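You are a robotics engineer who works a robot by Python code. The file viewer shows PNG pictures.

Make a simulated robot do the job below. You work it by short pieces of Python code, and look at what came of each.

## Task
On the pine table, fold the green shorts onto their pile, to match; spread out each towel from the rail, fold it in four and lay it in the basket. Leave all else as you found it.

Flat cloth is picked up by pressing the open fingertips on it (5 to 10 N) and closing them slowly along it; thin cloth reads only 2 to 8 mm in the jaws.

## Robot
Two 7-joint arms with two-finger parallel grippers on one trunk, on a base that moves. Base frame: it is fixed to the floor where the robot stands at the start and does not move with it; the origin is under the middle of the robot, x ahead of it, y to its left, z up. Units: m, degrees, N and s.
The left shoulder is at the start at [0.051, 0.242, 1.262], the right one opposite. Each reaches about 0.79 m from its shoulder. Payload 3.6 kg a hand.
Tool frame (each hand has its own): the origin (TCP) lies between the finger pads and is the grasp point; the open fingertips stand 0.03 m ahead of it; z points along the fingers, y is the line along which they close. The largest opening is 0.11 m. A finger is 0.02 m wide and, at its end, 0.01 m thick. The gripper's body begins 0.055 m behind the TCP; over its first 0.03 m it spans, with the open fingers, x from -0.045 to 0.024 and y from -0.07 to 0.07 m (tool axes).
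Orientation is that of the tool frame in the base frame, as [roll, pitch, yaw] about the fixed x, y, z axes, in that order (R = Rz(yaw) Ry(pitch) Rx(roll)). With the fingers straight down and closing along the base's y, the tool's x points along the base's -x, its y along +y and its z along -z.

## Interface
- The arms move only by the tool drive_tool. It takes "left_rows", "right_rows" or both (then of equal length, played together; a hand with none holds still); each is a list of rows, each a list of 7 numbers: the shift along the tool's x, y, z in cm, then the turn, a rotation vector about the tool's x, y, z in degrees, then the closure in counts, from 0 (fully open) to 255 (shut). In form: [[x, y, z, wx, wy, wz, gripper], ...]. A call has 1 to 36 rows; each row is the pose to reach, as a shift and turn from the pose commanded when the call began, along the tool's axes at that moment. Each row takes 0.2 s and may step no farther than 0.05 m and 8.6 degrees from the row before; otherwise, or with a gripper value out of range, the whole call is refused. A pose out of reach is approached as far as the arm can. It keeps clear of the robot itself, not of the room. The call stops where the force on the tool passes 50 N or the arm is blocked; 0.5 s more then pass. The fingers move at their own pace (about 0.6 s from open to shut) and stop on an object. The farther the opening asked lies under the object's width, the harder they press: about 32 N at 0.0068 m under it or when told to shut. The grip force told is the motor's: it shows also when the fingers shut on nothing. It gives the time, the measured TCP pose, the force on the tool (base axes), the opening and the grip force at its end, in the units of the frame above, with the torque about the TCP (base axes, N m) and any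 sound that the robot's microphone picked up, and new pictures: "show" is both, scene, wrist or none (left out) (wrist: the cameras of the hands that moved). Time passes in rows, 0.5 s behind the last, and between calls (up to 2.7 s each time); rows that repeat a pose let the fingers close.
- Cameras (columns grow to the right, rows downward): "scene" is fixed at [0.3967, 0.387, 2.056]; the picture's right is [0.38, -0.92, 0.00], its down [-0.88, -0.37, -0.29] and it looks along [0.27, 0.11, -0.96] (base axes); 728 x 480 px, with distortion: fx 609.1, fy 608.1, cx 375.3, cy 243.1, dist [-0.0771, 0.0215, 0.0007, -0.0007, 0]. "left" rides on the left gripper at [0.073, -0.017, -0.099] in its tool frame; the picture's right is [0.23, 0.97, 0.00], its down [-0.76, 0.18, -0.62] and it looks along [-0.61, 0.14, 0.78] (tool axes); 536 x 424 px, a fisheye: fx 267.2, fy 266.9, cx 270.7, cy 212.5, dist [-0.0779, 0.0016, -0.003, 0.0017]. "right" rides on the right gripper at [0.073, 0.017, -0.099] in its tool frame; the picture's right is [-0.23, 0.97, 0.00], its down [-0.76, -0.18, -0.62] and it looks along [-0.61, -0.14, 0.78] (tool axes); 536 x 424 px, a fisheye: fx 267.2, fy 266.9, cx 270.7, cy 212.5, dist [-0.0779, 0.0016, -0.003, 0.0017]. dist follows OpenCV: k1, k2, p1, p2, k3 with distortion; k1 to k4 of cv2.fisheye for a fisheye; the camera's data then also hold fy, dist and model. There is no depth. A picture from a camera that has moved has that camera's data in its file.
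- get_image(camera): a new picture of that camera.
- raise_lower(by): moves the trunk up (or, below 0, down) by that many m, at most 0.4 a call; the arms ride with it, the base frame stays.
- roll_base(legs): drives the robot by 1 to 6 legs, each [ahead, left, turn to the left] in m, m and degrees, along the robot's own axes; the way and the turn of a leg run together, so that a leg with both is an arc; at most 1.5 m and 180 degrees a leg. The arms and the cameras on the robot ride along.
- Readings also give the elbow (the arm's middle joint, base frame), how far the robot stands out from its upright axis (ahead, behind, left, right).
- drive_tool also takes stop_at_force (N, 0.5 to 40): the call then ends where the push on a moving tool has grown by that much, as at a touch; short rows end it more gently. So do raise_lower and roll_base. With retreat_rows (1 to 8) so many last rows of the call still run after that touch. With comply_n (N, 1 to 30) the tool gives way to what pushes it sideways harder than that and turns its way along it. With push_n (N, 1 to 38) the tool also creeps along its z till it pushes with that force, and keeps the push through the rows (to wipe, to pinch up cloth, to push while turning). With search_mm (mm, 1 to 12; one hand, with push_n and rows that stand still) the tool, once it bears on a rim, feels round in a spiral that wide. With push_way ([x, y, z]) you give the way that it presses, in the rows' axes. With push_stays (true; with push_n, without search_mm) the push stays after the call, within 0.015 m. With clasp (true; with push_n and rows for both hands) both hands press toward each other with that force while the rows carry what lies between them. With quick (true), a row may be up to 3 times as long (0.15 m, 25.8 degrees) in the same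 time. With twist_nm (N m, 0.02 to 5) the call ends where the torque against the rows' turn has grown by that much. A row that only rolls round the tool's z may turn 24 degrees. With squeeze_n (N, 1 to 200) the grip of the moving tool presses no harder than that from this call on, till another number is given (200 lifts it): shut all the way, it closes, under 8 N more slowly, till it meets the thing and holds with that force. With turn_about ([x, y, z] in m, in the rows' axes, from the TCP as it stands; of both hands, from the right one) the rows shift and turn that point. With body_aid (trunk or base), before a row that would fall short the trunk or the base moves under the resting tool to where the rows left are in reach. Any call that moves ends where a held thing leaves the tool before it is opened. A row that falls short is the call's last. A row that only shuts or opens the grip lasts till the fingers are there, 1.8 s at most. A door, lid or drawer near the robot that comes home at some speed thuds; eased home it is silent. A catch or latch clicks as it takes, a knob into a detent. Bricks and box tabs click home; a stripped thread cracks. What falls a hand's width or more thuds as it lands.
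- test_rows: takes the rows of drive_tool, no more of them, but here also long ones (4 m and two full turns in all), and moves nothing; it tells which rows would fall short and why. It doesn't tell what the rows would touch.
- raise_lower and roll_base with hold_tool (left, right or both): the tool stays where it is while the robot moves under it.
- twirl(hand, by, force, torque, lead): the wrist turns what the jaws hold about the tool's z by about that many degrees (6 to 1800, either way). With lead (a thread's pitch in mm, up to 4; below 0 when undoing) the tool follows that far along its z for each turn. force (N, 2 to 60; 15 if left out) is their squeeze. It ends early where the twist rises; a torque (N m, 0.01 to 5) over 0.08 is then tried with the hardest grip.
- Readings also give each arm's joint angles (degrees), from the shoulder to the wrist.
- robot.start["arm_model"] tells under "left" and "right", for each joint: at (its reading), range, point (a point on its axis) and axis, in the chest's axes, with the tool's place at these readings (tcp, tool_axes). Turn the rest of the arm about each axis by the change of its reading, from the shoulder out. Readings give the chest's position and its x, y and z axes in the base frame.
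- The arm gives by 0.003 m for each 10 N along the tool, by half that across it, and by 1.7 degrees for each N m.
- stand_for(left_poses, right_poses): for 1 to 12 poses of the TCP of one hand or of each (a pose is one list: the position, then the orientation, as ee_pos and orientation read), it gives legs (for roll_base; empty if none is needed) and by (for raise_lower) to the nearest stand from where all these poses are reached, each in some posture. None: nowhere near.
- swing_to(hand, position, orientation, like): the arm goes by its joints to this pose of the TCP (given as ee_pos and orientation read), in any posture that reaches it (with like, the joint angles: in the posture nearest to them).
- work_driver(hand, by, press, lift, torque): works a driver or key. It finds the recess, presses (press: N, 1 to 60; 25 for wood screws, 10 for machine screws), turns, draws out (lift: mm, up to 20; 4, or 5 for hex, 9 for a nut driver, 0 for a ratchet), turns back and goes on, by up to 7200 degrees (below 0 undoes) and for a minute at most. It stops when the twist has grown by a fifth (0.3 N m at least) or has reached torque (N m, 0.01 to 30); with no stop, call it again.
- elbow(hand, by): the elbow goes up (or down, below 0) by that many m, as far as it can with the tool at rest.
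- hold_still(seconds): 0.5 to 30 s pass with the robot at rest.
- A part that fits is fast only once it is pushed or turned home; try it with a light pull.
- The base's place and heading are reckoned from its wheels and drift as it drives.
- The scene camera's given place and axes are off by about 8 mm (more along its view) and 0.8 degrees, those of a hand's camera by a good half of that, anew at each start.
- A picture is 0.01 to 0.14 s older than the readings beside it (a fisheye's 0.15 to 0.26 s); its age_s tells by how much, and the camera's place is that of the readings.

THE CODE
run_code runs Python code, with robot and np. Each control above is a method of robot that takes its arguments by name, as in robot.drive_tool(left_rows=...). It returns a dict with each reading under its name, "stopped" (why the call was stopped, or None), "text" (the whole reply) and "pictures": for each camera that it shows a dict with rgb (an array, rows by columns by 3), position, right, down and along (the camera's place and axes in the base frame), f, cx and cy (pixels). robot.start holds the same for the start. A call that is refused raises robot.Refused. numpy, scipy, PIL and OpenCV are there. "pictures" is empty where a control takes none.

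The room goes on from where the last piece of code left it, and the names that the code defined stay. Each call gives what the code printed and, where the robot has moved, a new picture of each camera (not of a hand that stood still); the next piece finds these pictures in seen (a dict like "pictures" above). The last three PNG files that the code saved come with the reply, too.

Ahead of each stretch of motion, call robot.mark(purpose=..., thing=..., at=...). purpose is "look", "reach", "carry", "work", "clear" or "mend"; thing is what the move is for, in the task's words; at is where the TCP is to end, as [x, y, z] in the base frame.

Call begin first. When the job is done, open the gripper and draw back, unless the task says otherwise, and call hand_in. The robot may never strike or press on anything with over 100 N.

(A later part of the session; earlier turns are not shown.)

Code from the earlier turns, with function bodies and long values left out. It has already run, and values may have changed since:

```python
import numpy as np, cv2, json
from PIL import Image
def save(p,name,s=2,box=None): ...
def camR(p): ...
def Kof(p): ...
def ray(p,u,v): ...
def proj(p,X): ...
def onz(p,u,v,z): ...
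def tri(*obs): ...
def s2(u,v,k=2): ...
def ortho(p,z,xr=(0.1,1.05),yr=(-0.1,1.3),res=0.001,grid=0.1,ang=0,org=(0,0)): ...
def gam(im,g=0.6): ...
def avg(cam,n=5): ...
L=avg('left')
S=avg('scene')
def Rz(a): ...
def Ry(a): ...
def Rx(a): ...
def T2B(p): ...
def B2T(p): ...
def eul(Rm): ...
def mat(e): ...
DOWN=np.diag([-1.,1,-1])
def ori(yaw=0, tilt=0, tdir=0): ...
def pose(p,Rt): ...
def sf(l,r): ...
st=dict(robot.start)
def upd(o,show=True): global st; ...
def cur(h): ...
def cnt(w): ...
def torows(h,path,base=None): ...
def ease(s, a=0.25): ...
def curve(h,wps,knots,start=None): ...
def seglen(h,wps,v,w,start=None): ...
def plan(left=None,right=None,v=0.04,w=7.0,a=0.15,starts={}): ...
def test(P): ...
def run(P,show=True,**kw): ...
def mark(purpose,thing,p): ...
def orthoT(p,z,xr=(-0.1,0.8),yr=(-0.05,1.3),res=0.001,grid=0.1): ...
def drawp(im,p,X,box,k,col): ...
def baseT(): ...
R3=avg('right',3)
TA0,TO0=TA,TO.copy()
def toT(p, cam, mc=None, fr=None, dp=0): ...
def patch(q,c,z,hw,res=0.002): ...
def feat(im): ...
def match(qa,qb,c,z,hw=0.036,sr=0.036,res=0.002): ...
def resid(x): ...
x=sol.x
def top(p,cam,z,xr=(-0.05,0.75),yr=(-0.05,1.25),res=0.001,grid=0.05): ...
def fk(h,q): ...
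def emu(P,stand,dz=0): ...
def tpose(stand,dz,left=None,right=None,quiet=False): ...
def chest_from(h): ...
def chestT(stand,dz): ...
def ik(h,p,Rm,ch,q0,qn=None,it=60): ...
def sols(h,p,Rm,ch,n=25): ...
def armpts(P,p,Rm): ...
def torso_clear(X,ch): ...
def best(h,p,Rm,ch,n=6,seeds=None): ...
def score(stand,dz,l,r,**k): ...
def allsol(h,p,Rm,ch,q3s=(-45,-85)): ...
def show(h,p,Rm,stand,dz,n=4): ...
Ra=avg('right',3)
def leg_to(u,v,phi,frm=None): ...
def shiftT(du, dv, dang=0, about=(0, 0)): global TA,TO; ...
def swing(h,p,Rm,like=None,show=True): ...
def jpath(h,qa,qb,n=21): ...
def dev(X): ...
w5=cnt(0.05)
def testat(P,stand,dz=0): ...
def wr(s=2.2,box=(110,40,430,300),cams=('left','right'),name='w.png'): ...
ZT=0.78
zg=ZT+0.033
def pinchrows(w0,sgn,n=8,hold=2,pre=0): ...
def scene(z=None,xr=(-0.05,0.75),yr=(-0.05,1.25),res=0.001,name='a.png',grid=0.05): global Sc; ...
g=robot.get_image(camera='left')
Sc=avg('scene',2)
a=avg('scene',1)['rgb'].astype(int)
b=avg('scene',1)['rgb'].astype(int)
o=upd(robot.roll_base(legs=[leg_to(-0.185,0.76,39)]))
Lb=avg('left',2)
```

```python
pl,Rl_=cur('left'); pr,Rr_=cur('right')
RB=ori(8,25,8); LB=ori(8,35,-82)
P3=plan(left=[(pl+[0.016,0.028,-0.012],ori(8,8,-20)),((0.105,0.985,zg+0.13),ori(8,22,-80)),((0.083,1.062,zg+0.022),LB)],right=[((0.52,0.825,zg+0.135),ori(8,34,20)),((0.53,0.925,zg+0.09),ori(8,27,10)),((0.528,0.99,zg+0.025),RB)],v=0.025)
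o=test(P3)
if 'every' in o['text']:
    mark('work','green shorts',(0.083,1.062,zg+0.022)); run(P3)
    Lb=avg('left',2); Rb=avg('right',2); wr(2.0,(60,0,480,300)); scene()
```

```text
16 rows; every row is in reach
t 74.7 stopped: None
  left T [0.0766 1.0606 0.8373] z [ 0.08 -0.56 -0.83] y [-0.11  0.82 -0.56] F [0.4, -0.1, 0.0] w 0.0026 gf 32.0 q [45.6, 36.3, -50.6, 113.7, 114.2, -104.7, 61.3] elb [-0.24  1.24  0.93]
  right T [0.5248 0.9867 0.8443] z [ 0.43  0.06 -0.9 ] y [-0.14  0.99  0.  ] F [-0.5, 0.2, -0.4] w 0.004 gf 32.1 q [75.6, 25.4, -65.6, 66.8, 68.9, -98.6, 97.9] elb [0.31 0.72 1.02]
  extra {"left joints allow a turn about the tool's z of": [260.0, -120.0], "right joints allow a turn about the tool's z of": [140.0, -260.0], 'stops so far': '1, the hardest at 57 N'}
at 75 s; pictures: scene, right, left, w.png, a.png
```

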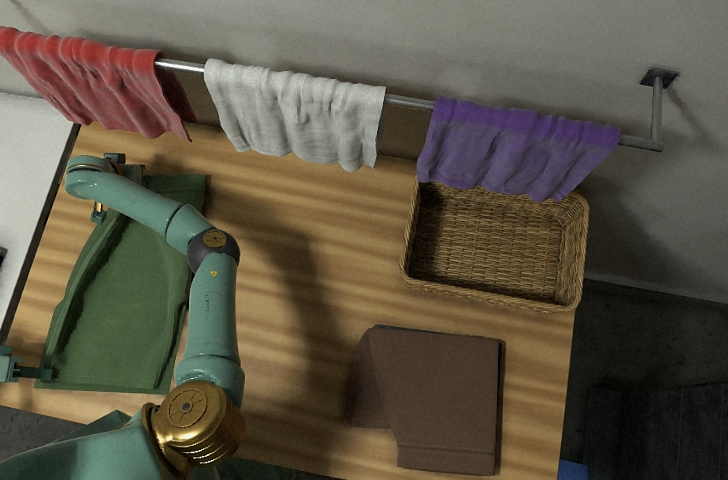

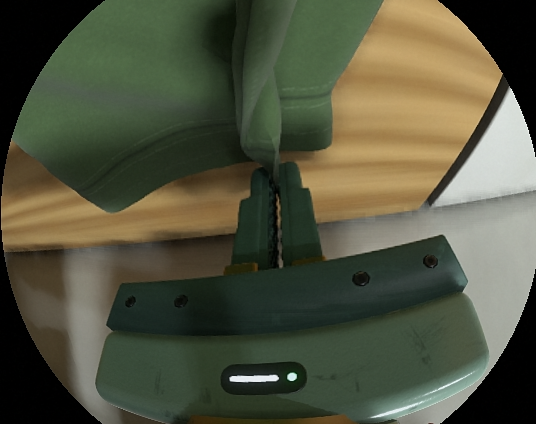

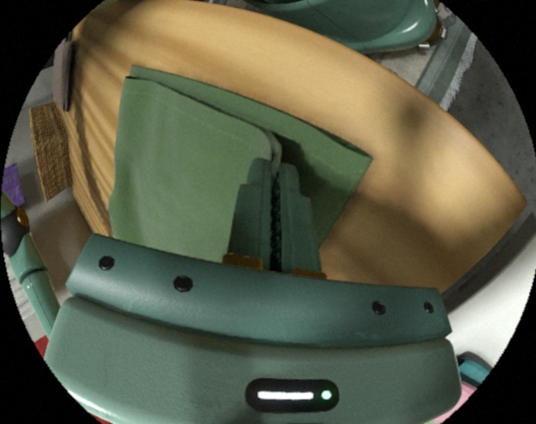

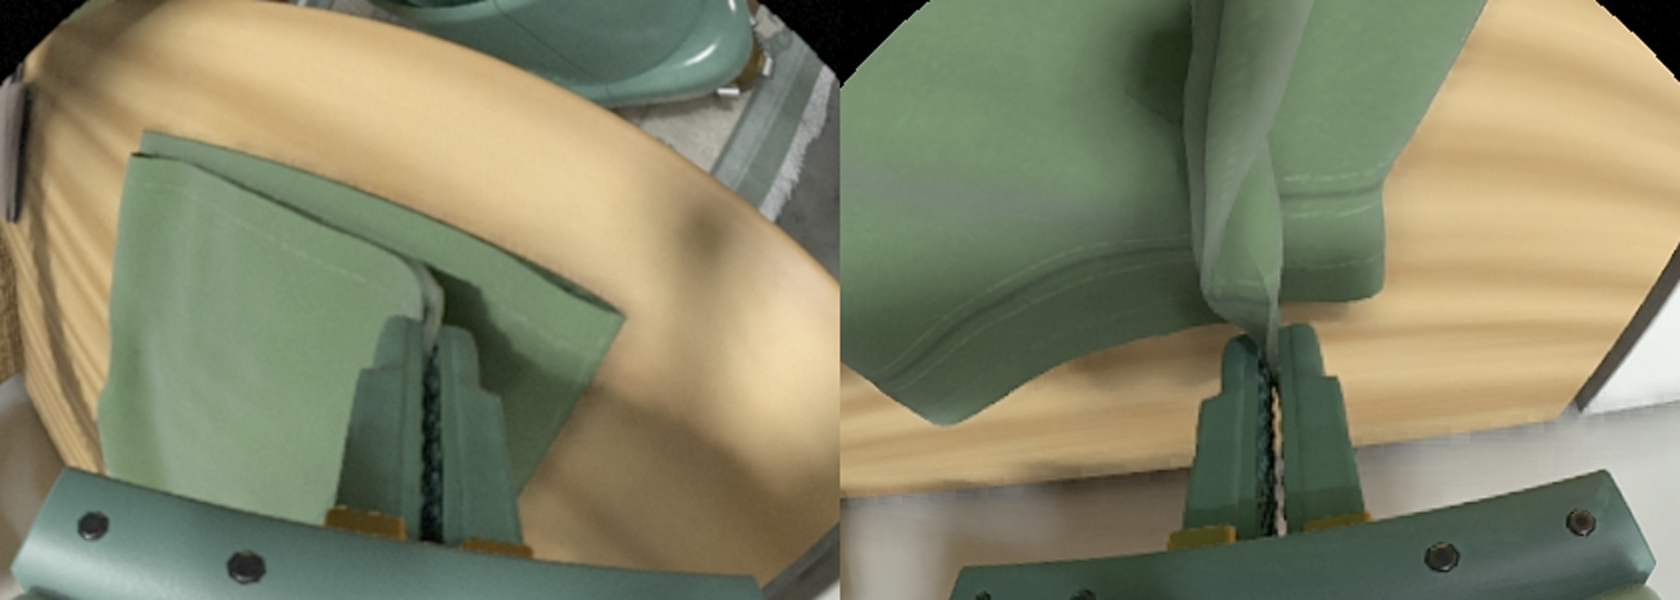

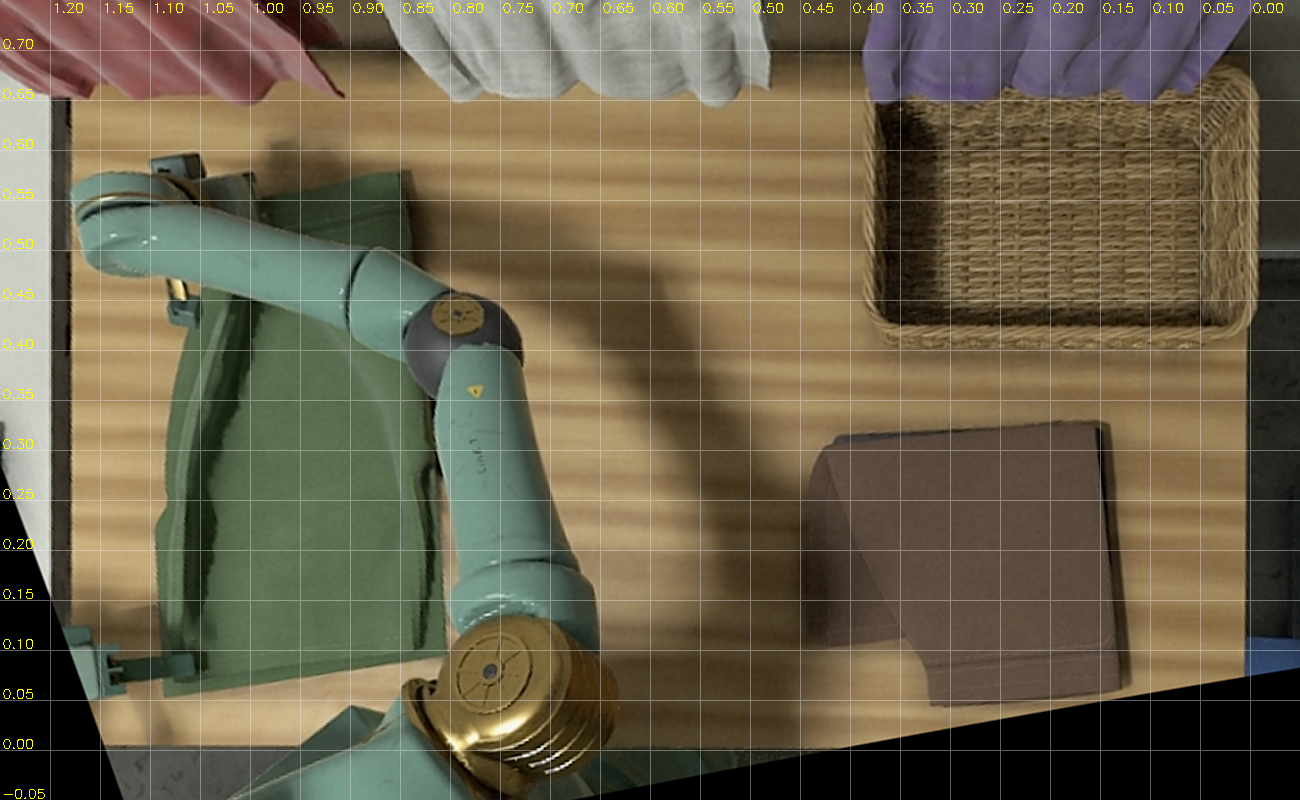

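```python
def lean2(yaw,fwd,side):
    # fingers lean fwd toward the yawed +u, then side toward the yawed +v
    return Rz(yaw)@Rx(side)@Ry(-fwd)@DOWN
RC=lean2(8,22,-25); LC=ori(8,45,-82)
P=plan(left=[((0.071,1.085,zg+0.006),LC)],right=[((0.527,1.022,zg+0.012),RC)],v=0.015,w=6); o=test(P)
if 'every' in o['text']:
    mark('work','green shorts',(0.071,1.085,zg+0.006)); run(P); wr(2.0,(60,0,480,300))
    w3=cnt(0.03)
    P=plan(left=[((0.071,1.09,zg+0.011),None,cnt(0.022)),((0.07,1.115,zg+0.035),None,w3),((0.09,1.13,zg+0.12),ori(8,25,-82),w5)],right=[((0.527,1.025,zg+0.014),None,cnt(0.025)),((0.523,1.045,zg+0.04),lean2(8,25,-18),w3),((0.49,1.02,zg+0.13),ori(8,25,8),w5)],v=0.02); o=test(P)
    if 'every' in o['text']:
        mark('clear','green shorts',(0.09,1.13,zg+0.12)); run(P); scene()
```

```text
5 rows; right hand would fall short: row 4, 5 (row 4: the arm is stretched; short by 0.008 m and 5.0 degrees; the last pose is in reach with the trunk moved by -0.15 m; with body_aid the robot looks for a place from which the rows are in reach)
at 75 s; pictures: scene
```

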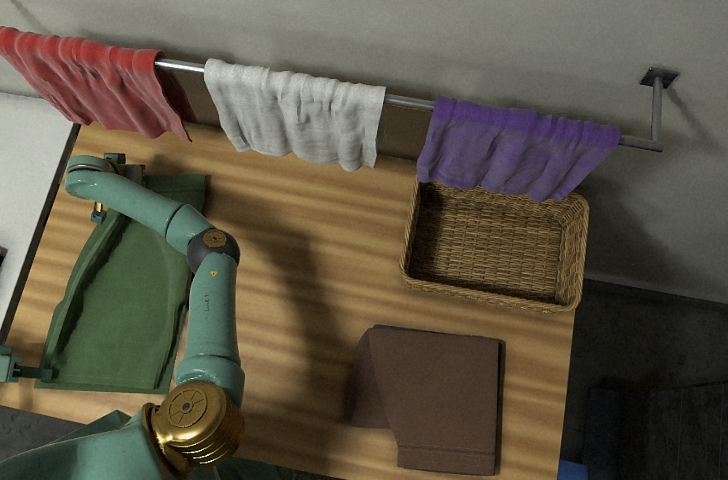

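```python
RC=lean2(8,27,-14)
P=plan(left=[((0.071,1.085,zg+0.006),LC)],right=[((0.527,1.018,zg+0.012),RC)],v=0.015,w=6); o=test(P)
if 'every' in o['text']:
    mark('work','green shorts',(0.071,1.085,zg+0.006)); run(P); wr(2.0,(60,0,480,300))
    w3=cnt(0.03)
    P=plan(left=[((0.071,1.09,zg+0.011),None,cnt(0.022)),((0.07,1.115,zg+0.035),None,w3),((0.09,1.13,zg+0.12),ori(8,25,-82),w5)],right=[((0.527,1.022,zg+0.014),None,cnt(0.025)),((0.523,1.042,zg+0.04),lean2(8,28,-8),w3),((0.49,1.02,zg+0.13),ori(8,25,8),w5)],v=0.02); o=test(P)
    if 'every' in o['text']:
        mark('clear','green shorts',(0.09,1.13,zg+0.12)); run(P); scene()
```

```text
3 rows; every row is in reach
t 76.3 stopped: None
  left T [0.0711 1.0847 0.8185] z [ 0.1 -0.7 -0.7] y [-0.1   0.69 -0.71] F [1.0, -0.7, -0.1] w 0.0026 gf 32.1 q [39.2, 36.7, -43.2, 104.1, 122.8, -103.7, 46.9] elb [-0.26  1.23  0.92]
  right T [0.5272 1.0186 0.8252] z [ 0.47 -0.16 -0.87] y [-0.13  0.96 -0.25] F [-0.8, -0.5, 1.5] w 0.004 gf 31.7 q [80.6, 7.1, -70.8, 37.0, 62.9, -98.5, 89.8] elb [0.27 0.81 1.04]
  extra {"left joints allow a turn about the tool's z of": [250.0, -170.0], "right joints allow a turn about the tool's z of": [90.0, -250.0], 'stops so far': '1, the hardest at 57 N'}
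9 rows; every row is in reach
t 79.2 stopped: None
  left T [0.09   1.1304 0.9325] z [ 0.06 -0.42 -0.91] y [-0.13  0.9  -0.42] F [-0.2, 0.1, 0.1] w 0.0485 gf 0.1 q [66.6, 41.7, -54.2, 112.3, 130.4, -115.8, 71.2] elb [-0.22  1.29  1.01]
  right T [0.489  1.0194 0.9419] z [ 0.42  0.06 -0.9 ] y [-0.15  0.99 -0.  ] F [0.0, 0.4, -0.4] w 0.0488 gf 0.1 q [83.2, 21.5, -62.8, 72.5, 81.4, -118.4, 109.7] elb [0.31 0.74 1.06]
  extra {"left joints allow a turn about the tool's z of": [270.0, -150.0], "right joints allow a turn about the tool's z of": [70.0, -270.0], 'stops so far': '1, the hardest at 57 N'}
at 79 s; pictures: scene, right, left, w.png, a.png
```

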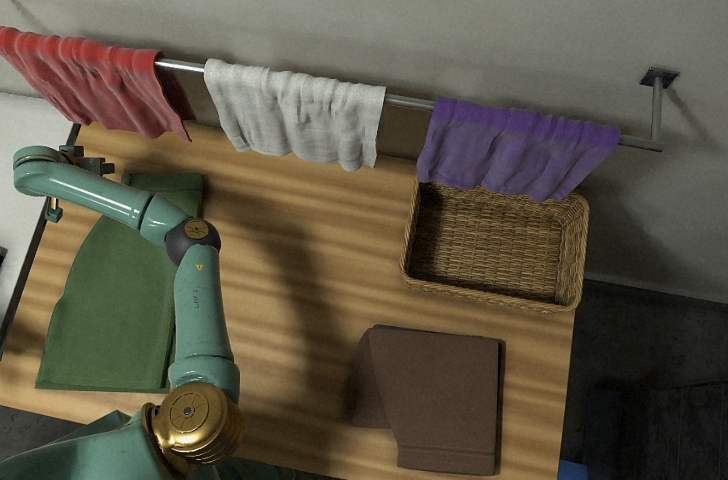

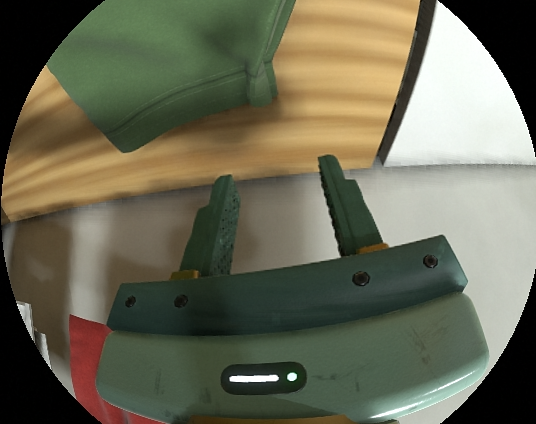

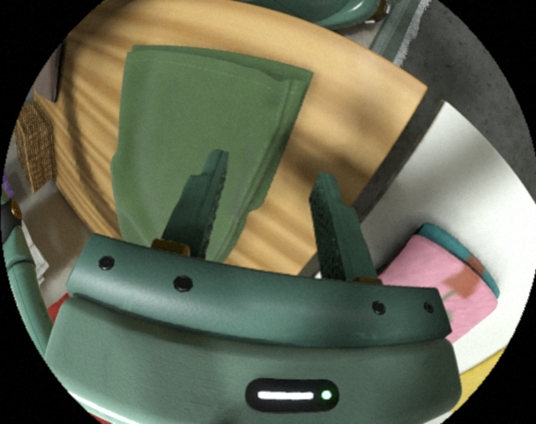

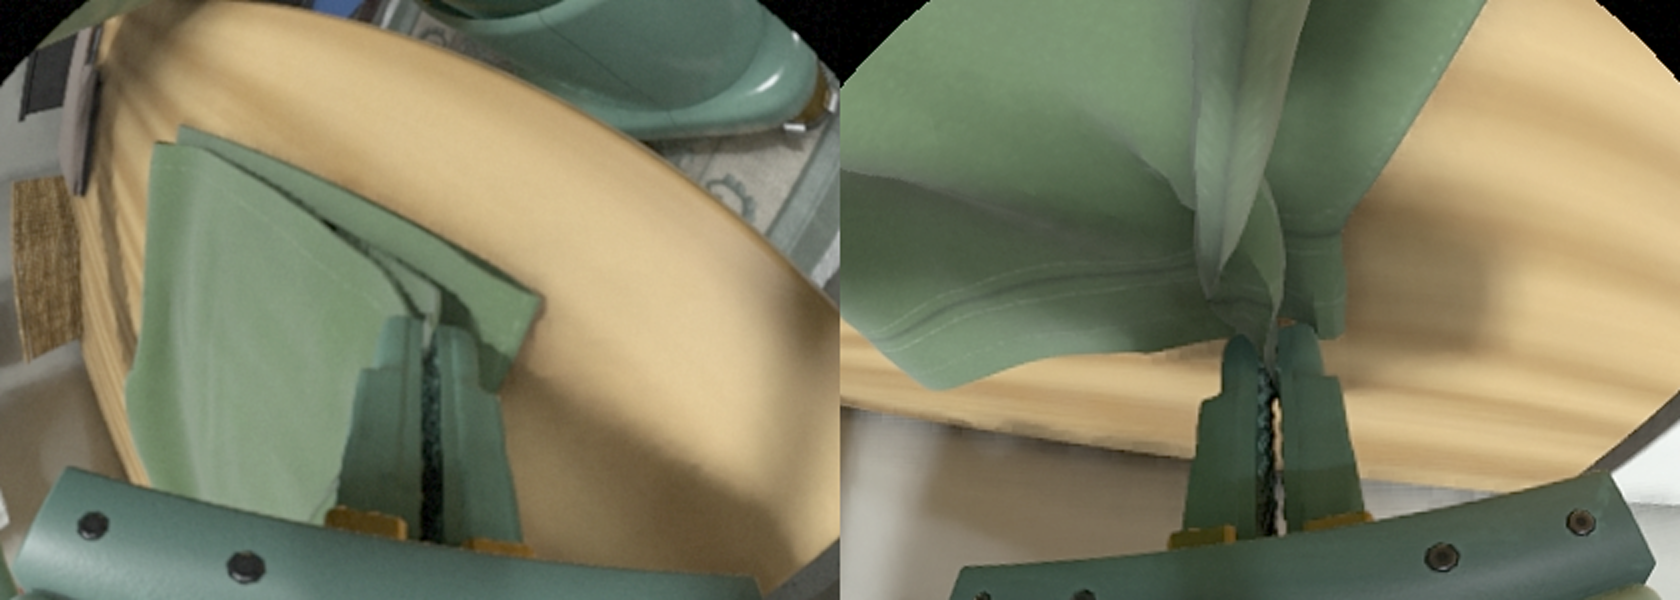

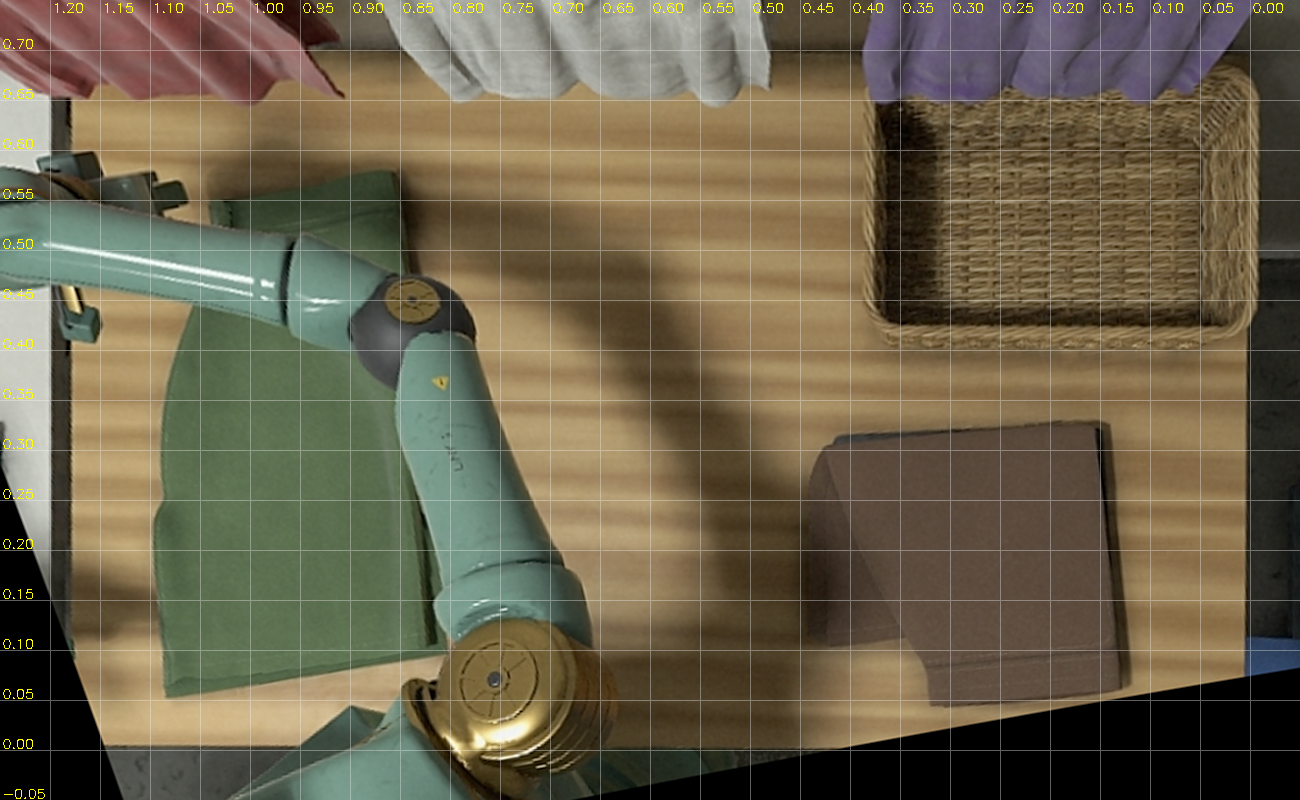

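```python
Rb=avg('right',3); Lb=avg('left',3)
def front(q,u,vr=(0.0,1.25),zr=(0.9,1.32),res=0.001,grid=0.05):
    vs=np.arange(vr[1],vr[0],-res); zs=np.arange(zr[1],zr[0],-res); V,Z=np.meshgrid(vs,zs)
    uv=proj(q,np.c_[np.full(V.size,u),V.ravel(),Z.ravel()]).astype(np.float32)
    im=np.ascontiguousarray(gam(cv2.remap(q['rgb'],uv[:,0].reshape(V.shape),uv[:,1].reshape(V.shape),cv2.INTER_CUBIC),0.75)); ov=im.copy()
    for z in np.arange(np.ceil(zr[0]/grid)*grid,zr[1],grid):
        r=int(round((zr[1]-z)/res)); cv2.line(ov,(0,r),(im.shape[1],r),(255,255,255),1)
        for t in(im,ov): cv2.putText(t,f'{z:.2f}',(2,r-2),0,0.4,(255,255,0),1)
    for v in np.arange(np.ceil(vr[0]/grid)*grid,vr[1],grid):
        r=int(round((vr[1]-v)/res)); cv2.line(ov,(r,0),(r,im.shape[0]),(255,255,255),1)
        for t in(im,ov): cv2.putText(t,f'{v:.2f}',(r+2,12),0,0.4,(255,255,0),1)
    return cv2.addWeighted(im,0.7,ov,0.3,0)
F0=(TA0,TO0); F2=(TA0+x[25],TO0+x[23:25]); F3=(TA0+x[25],F2[1]+(Rz(TA0)@[0,-0.011,0])[:2])
views=[toT(S,'scene'),toT(L,'left',fr=F0),toT(R3,'right',fr=F2),toT(Ra,'right',fr=F3),toT(Rb,'right'),toT(Lb,'left')]
for q in views: print(q['position'])
Image.fromarray(np.vstack([front(q,0.575) for q in views[:3]])).save('a.png')
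Image.fromarray(np.vstack([front(q,0.575) for q in views[3:]])).save('b.png')
Image.fromarray(gam(top(Rb,'right',ZT+0.01,(0.44,0.64),(0.8,1.1),0.0003,0.02),0.7)).save('c.png')
```

```text
[0.1154 0.3704 2.0472]
[0.0528 0.4104 1.4399]
[-0.0797  0.321   1.4264]
[-0.0406  0.6888  1.4256]
[0.3715 1.0205 1.0025]
[0.0167 1.1457 1.0289]
at 79 s; pictures: a.png, b.png, c.png
```

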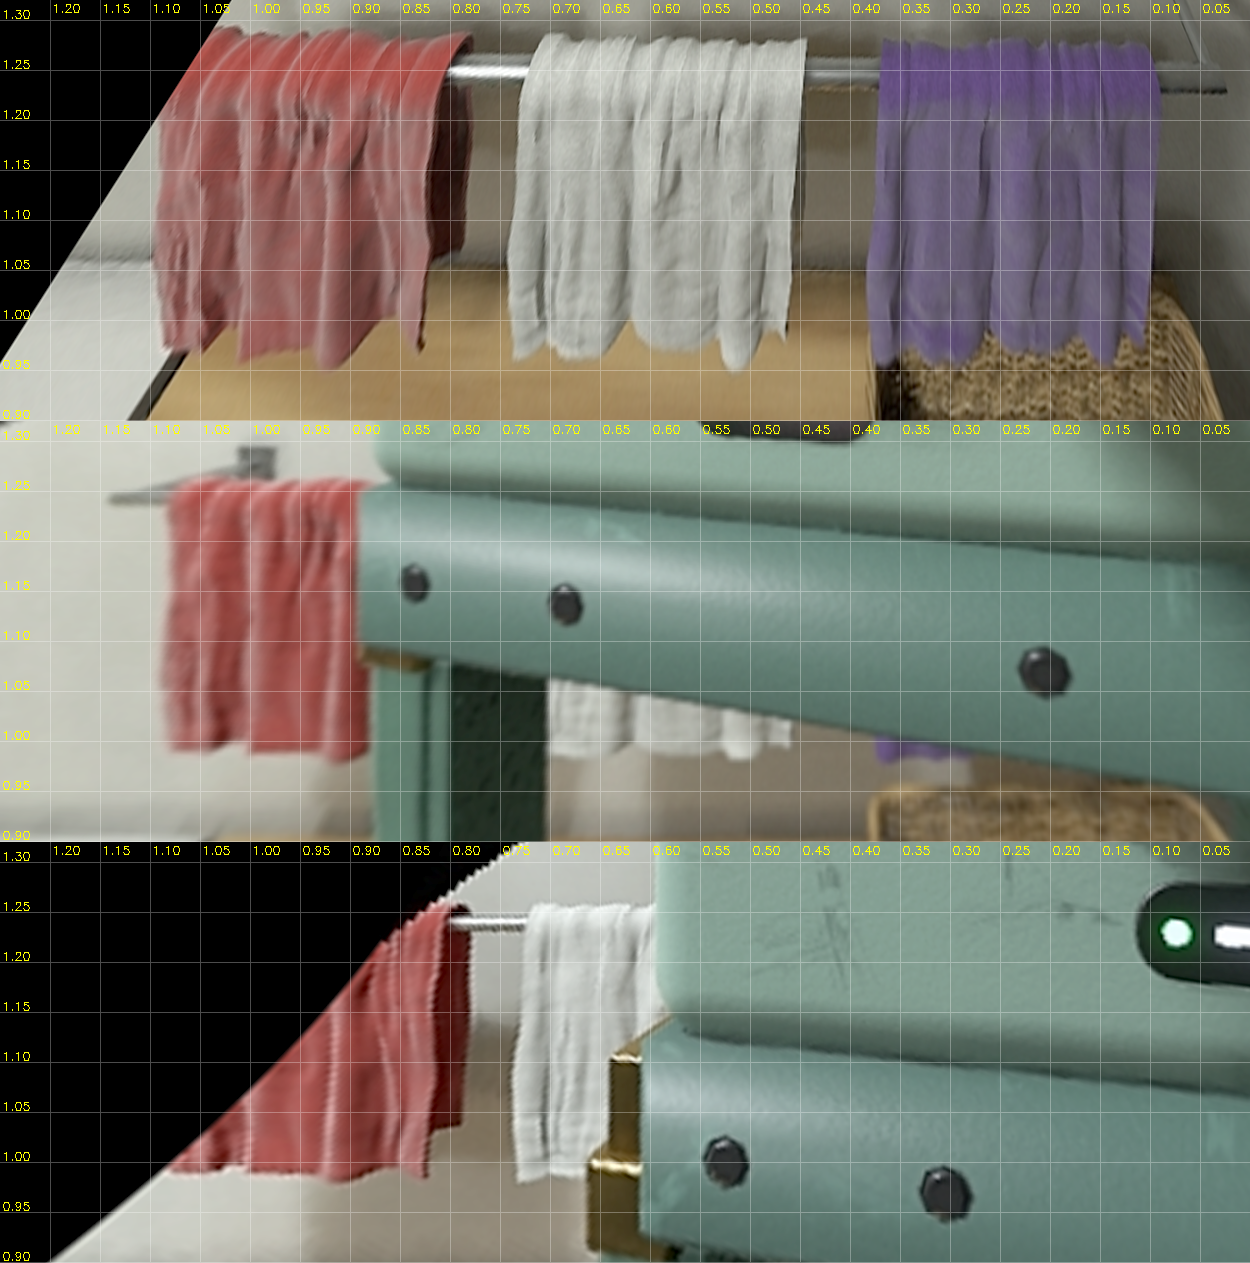

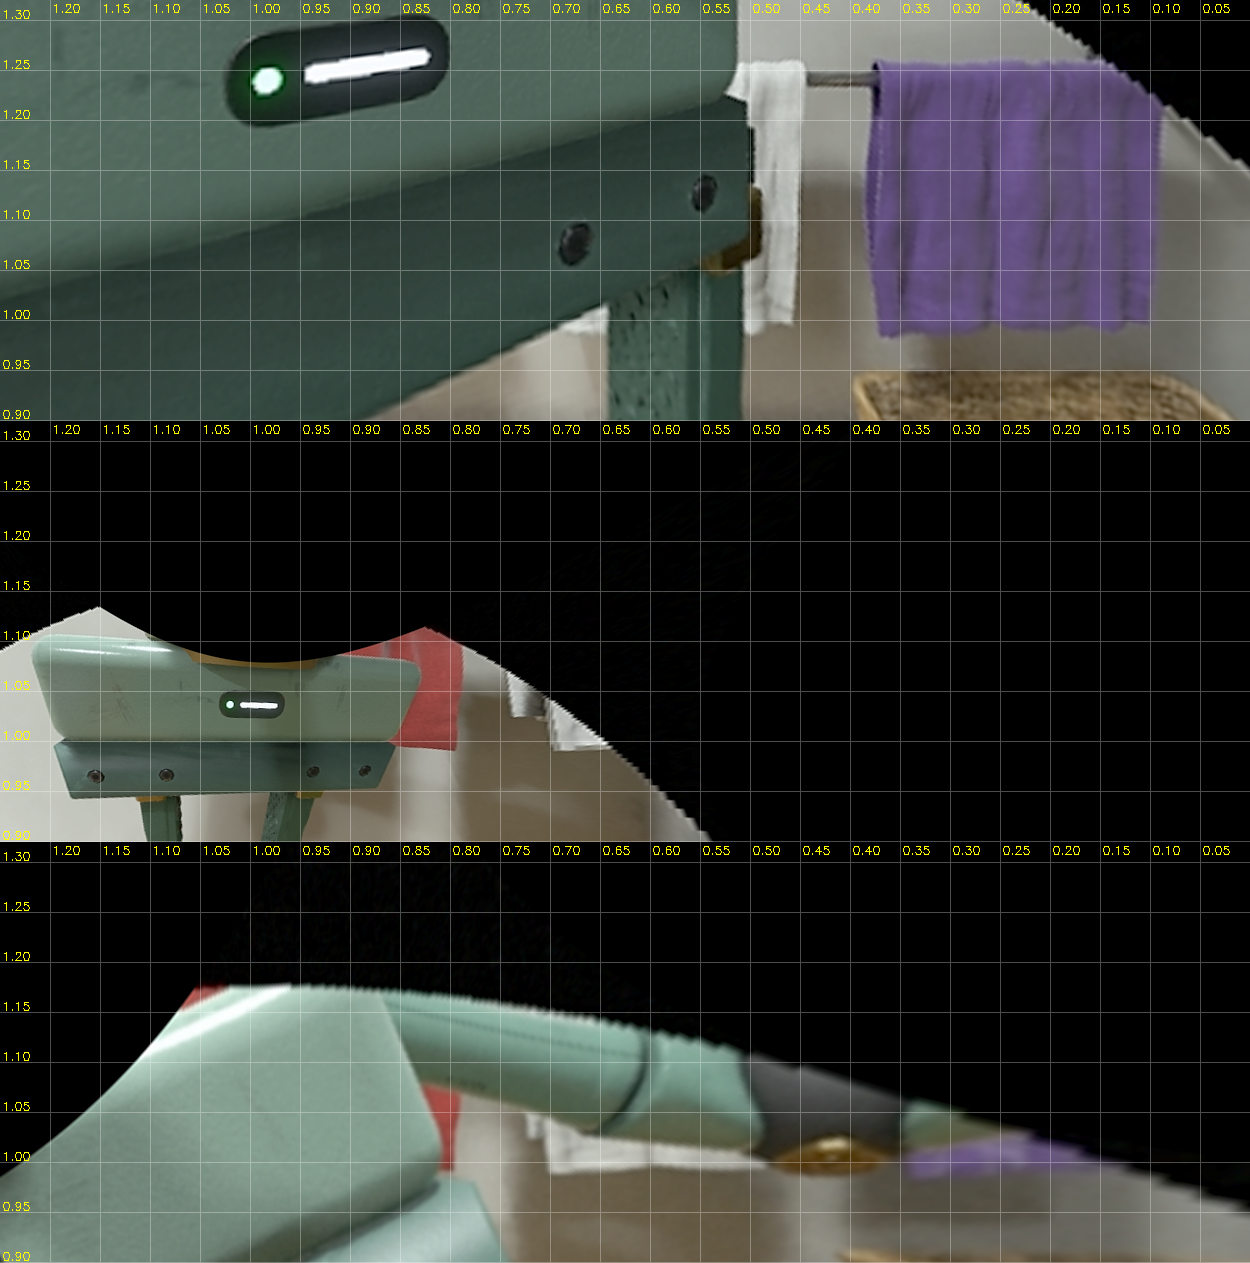

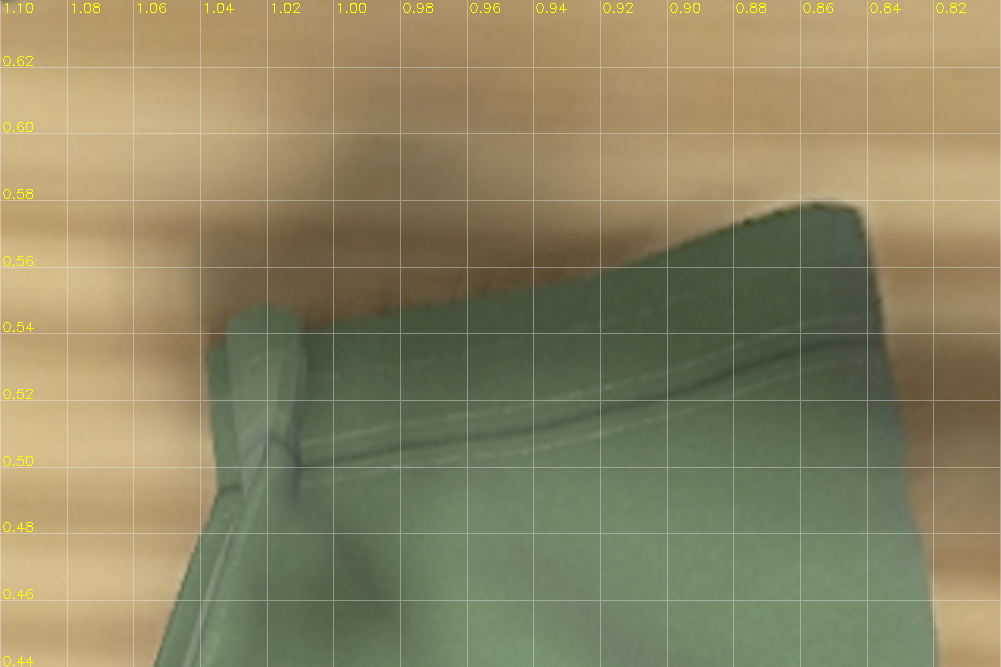

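```python
def HP(h,yaw=0,pitch=0,toe=0,side=0):
    # hand closing along the yawed u, camera outward; pitch leans the fingers forward; side leans them inward
    s=1 if h=='left' else -1
    return Rz(yaw)@Ry(-pitch)@Rx(-s*side)@Rz(-s*(90+toe))@DOWN
def toRobotNow(p,Rm,stand):
    q=emu({'a':[(np.array(p,float),Rm,0)]},stand)['a'][0]; return q[0],q[1]
SC=(-0.225,0.915,8); w6=cnt(0.06)
hem=lambda s,d:np.array([0.057,1.09])+s*np.array([0.137,-0.99])+d*np.array([0.99,0.137])
gl=np.r_[hem(0.05,0.02),zg]; gr=np.r_[hem(0.235,0.02),zg]
rl=toRobotNow(gl+[0.03,0.01,0.1],HP('left',8,8),SC); rr=toRobotNow(gr+[0.03,-0.01,0.1],HP('right',8,8),SC)
P=plan(left=[(*rl,w6)],right=[(*rr,w6)],w=8); test(P)
S0={'left':(gl+[0.03,0.01,0.1],HP('left',8,8),w6),'right':(gr+[0.03,-0.01,0.1],HP('right',8,8),w6)}
d8=np.array([0.99,0.137,0])
Pn=plan(left=[(gl,HP('left',8,4)),(gl+0.12*d8+[0,0,0.15],HP('left',8,10)),(gl+0.37*d8+[0,0,0.02],HP('left',8,15))],right=[(gr,HP('right',8,4)),(gr+0.12*d8+[0,0,0.15],HP('right',8,10)),(gr+0.37*d8+[0,0,0.02],HP('right',8,15))],starts=S0)
Q=emu(Pn,SC); test({h:P[h][3::4]+Q[h] for h in Q})
```

```text
18 rows; every row is in reach
24 rows; every row is in reach
at 79 s; pictures: scene
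```

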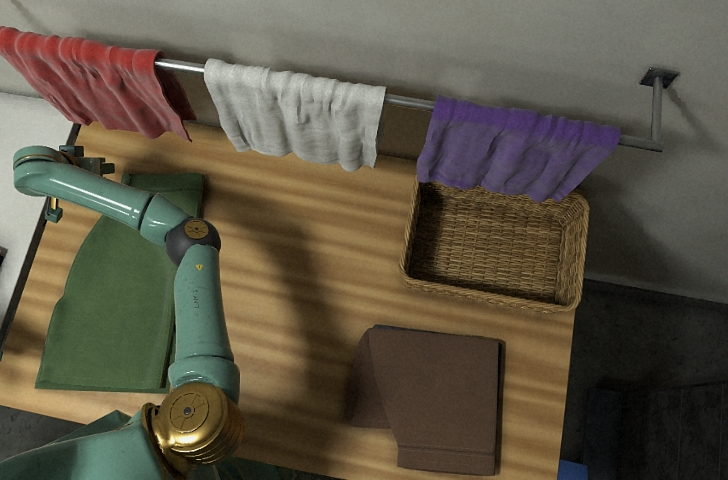

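```python
mark('reach','green shorts',gl+[0.03,0.01,0.1])
run(P); o=upd(robot.roll_base(legs=[leg_to(*SC)])); print(baseT(),st['chest position'],st['chest axes'][0])
scene(); Lb=avg('left',3); Rb=avg('right',3)
Image.fromarray(np.vstack([gam(top(p,c,ZT+0.002,(-0.03,0.3),(0.7,1.25),0.0005,0.02),0.7) for p,c in((Lb,'left'),(Rb,'right'))])).save('b.png')
```

```text
t 84.0 stopped: None
  left T [0.0306 1.0605 0.914 ] z [ 0.11  0.09 -0.99] y [0.77 0.62 0.14] F [0.0, -0.1, 0.0] w 0.0607 gf 0.0 q [69.0, 35.0, -70.1, 141.2, 118.2, -140.8, 60.1] elb [-0.18  1.28  1.  ]
  right T [0.1555 0.8989 0.9121] z [ 0.11  0.09 -0.99] y [-0.78 -0.61 -0.14] F [-0.1, 0.3, -0.1] w 0.0611 gf 0.2 q [81.2, 27.5, -81.9, 137.4, 118.3, -134.2, 65.3] elb [0.32 0.71 1.05]
  extra {"left joints allow a turn about the tool's z of": [240.0, -120.0], "right joints allow a turn about the tool's z of": [120.0, -240.0], 'stops so far': '1, the hardest at 57 N'}
t 86.2 stopped: None
  left T [0.1161 1.0574 0.9112] z [ 0.13  0.01 -0.99] y [0.98 0.14 0.13] F [0.0, 0.0, -0.2] w 0.0607 gf 0.0 q [75.8, 29.4, -76.4, 141.3, 121.3, -140.9, 68.6] elb [0.07 1.33 1.02]
  right T [0.142  0.8534 0.9126] z [ 0.14  0.02 -0.99] y [-0.98 -0.14 -0.14] F [0.0, 0.4, -0.1] w 0.0611 gf 0.0 q [80.4, 33.0, -80.4, 143.9, 117.7, -133.5, 65.4] elb [0.18 0.58 1.05]
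  extra {'stops so far': '1, the hardest at 57 N'}
(np.float64(-0.21950207755078285), np.float64(0.9110705691198864), np.float64(8.410048985208299)) [0.0658, 0.8769, 1.1473] [0.9177, 0.3298, -0.2216]
at 86 s; pictures: scene, right, left, a.png, b.png
```

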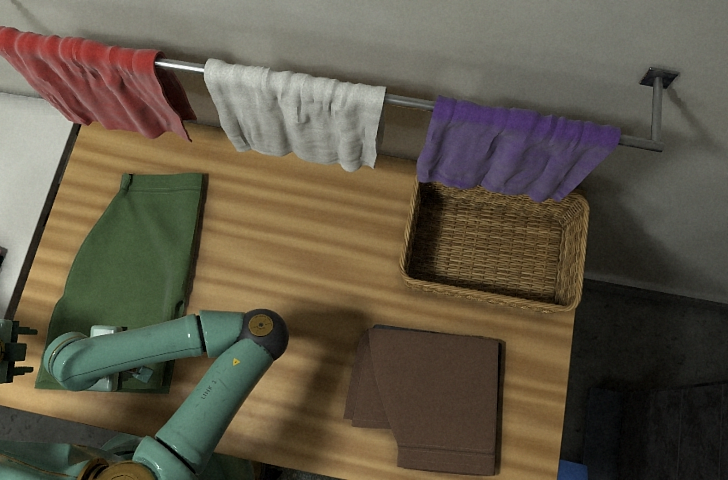

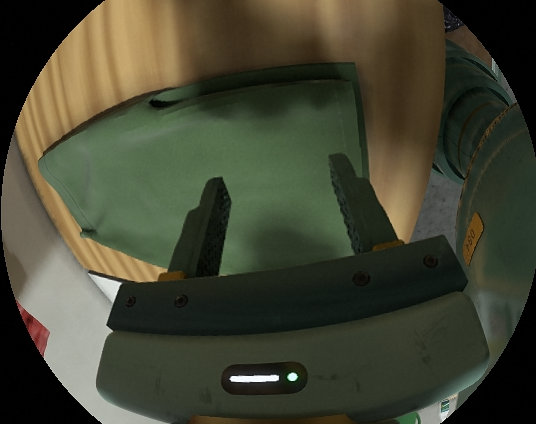

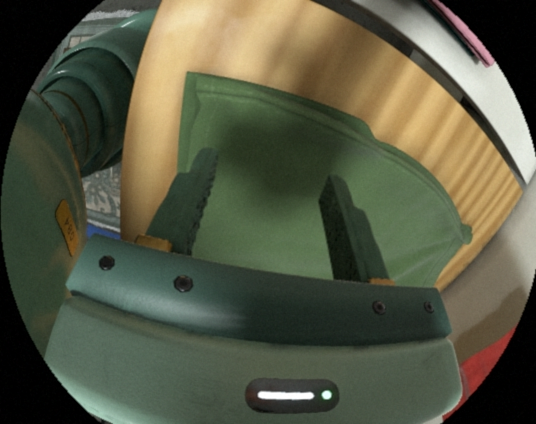

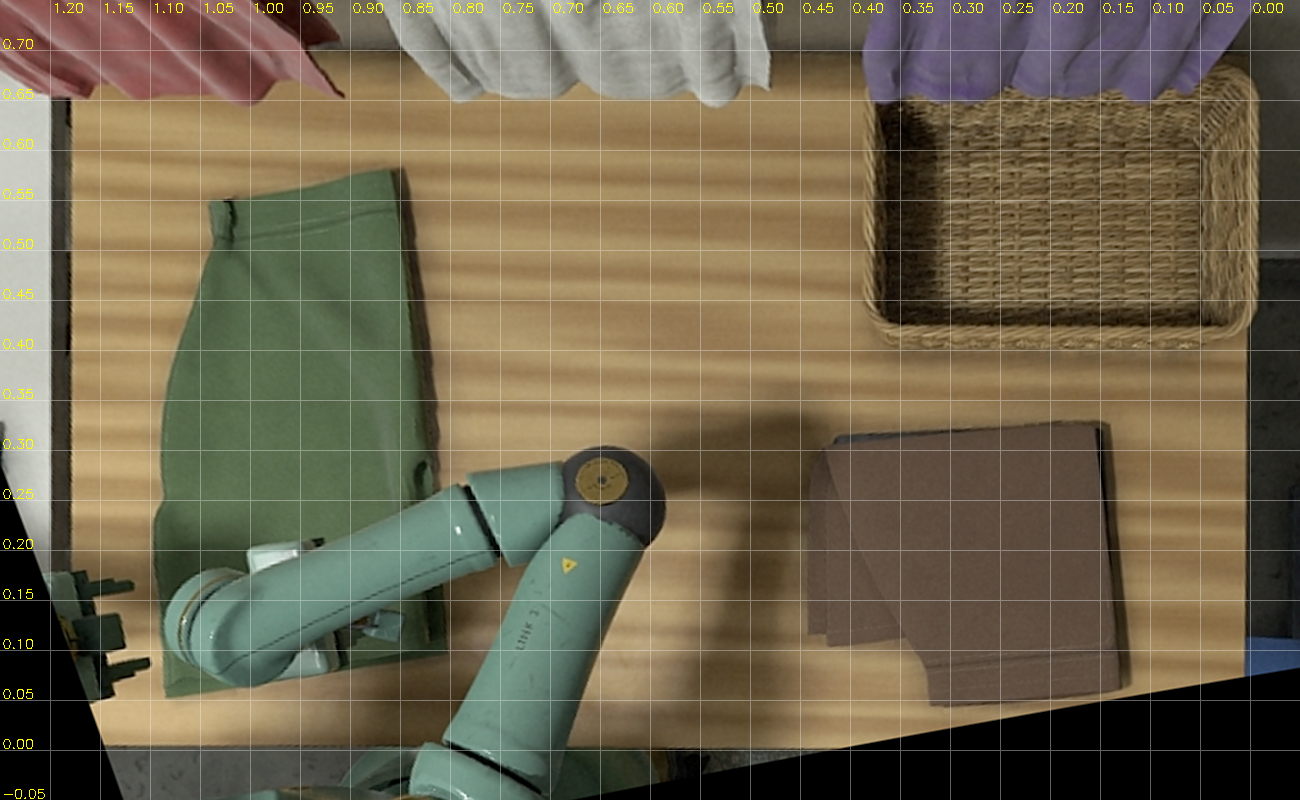

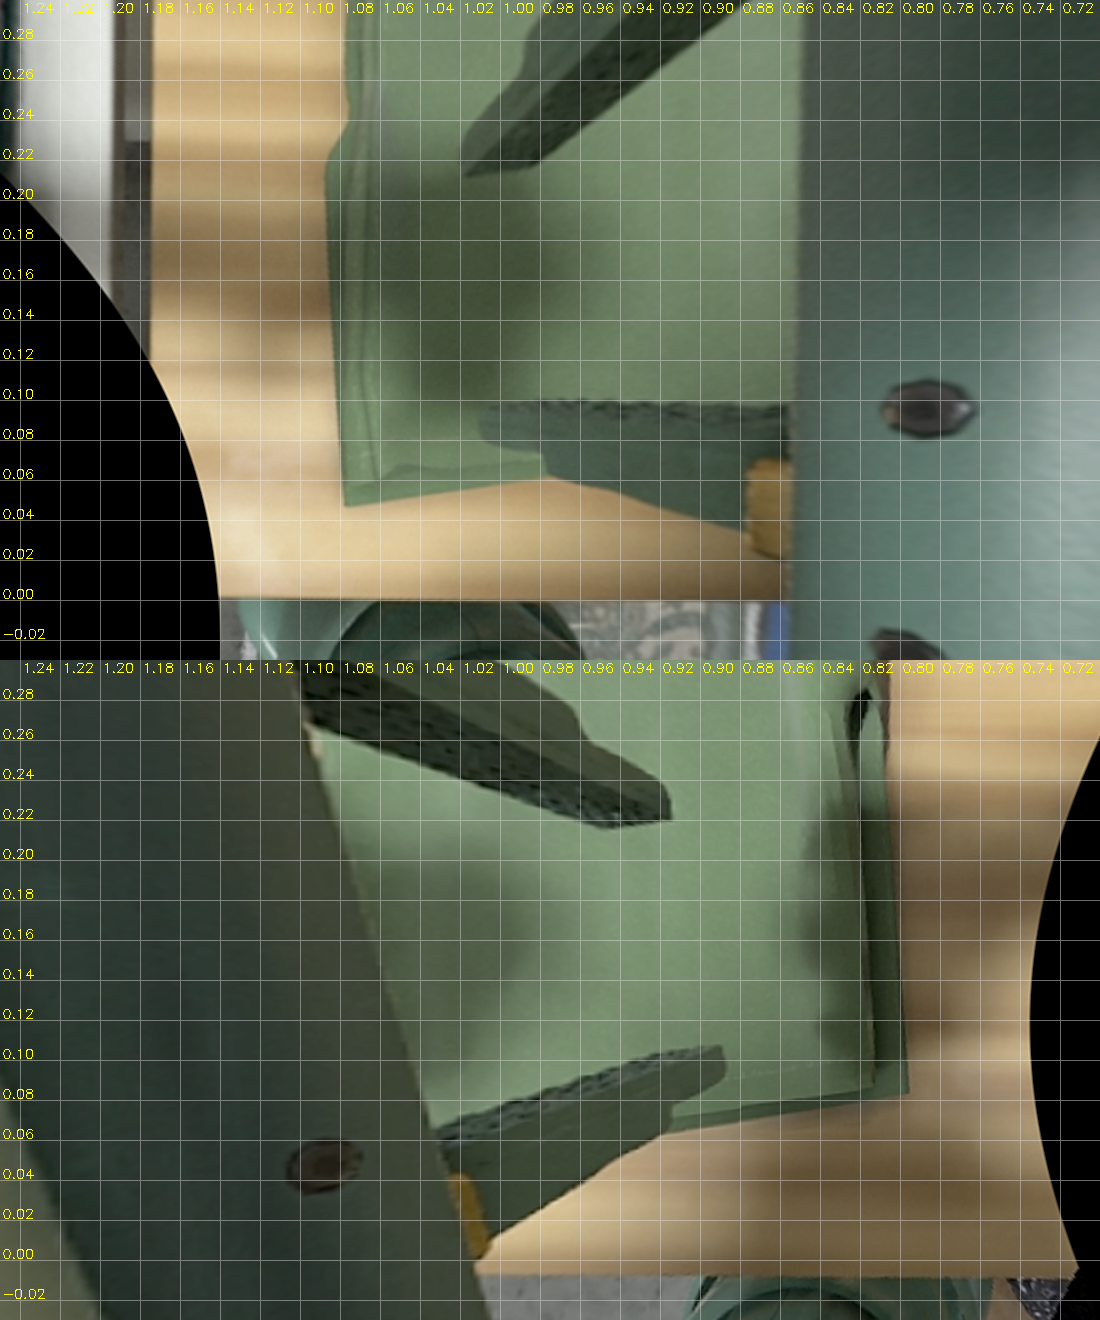

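```python
shiftT(-0.008,-0.007)
gl=np.array([0.073+0.008,1.03+0.007,zg]); gr=np.array([0.095+0.008,0.853+0.007,zg])
up=np.array([0,0,1.])
P=plan(left=[(gl+0.04*up+[0.004,0,0],HP('left',8,4),w6),(gl+0.011*up,HP('left',8,4),w6)],right=[(gr+0.04*up+[0.004,0,0],HP('right',8,4),w6),(gr+0.011*up,HP('right',8,4),w6)],v=0.025); o=test(P)
def press(hands,w,n=7,f=6.5,show=True):
    return upd(robot.drive_tool(**{h+'_rows':[[0,0,0,0,0,0,round(cnt(w))]]*n for h in hands},push_n=f),show)
if 'every' in o['text']:
    mark('reach','green shorts',gl); run(P,False); press(('left','right'),0.06); wr()
```

```text
5 rows; every row is in reach
t 90.1 stopped: None
  left T [0.0805 1.0359 0.8137] z [ 0.07  0.01 -1.  ] y [0.99 0.14 0.07] F [0.0, 0.1, 2.2] w 0.0607 gf 0.1 q [53.7, 26.0, -81.3, 136.6, 99.3, -142.2, 63.0] elb [0.02 1.31 0.93]
  right T [0.1043 0.8575 0.8123] z [ 0.07  0.01 -1.  ] y [-0.99 -0.14 -0.07] F [1.4, 0.4, 8.4] w 0.0607 gf 0.1 q [57.6, 33.4, -85.1, 140.6, 94.3, -132.8, 58.2] elb [0.13 0.58 0.95]
  extra {'left_mean force': [0.15, 0.0, 0.29], 'right_mean force': [0.27, 0.16, 0.87], "left joints allow a turn about the tool's z of": [230.0, -60.0], "right joints allow a turn about the tool's z of": [120.0, -230.0], 'stops so far': '1, the hardest at 57 N'}
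at 90 s; pictures: scene, right, left, w.png
```

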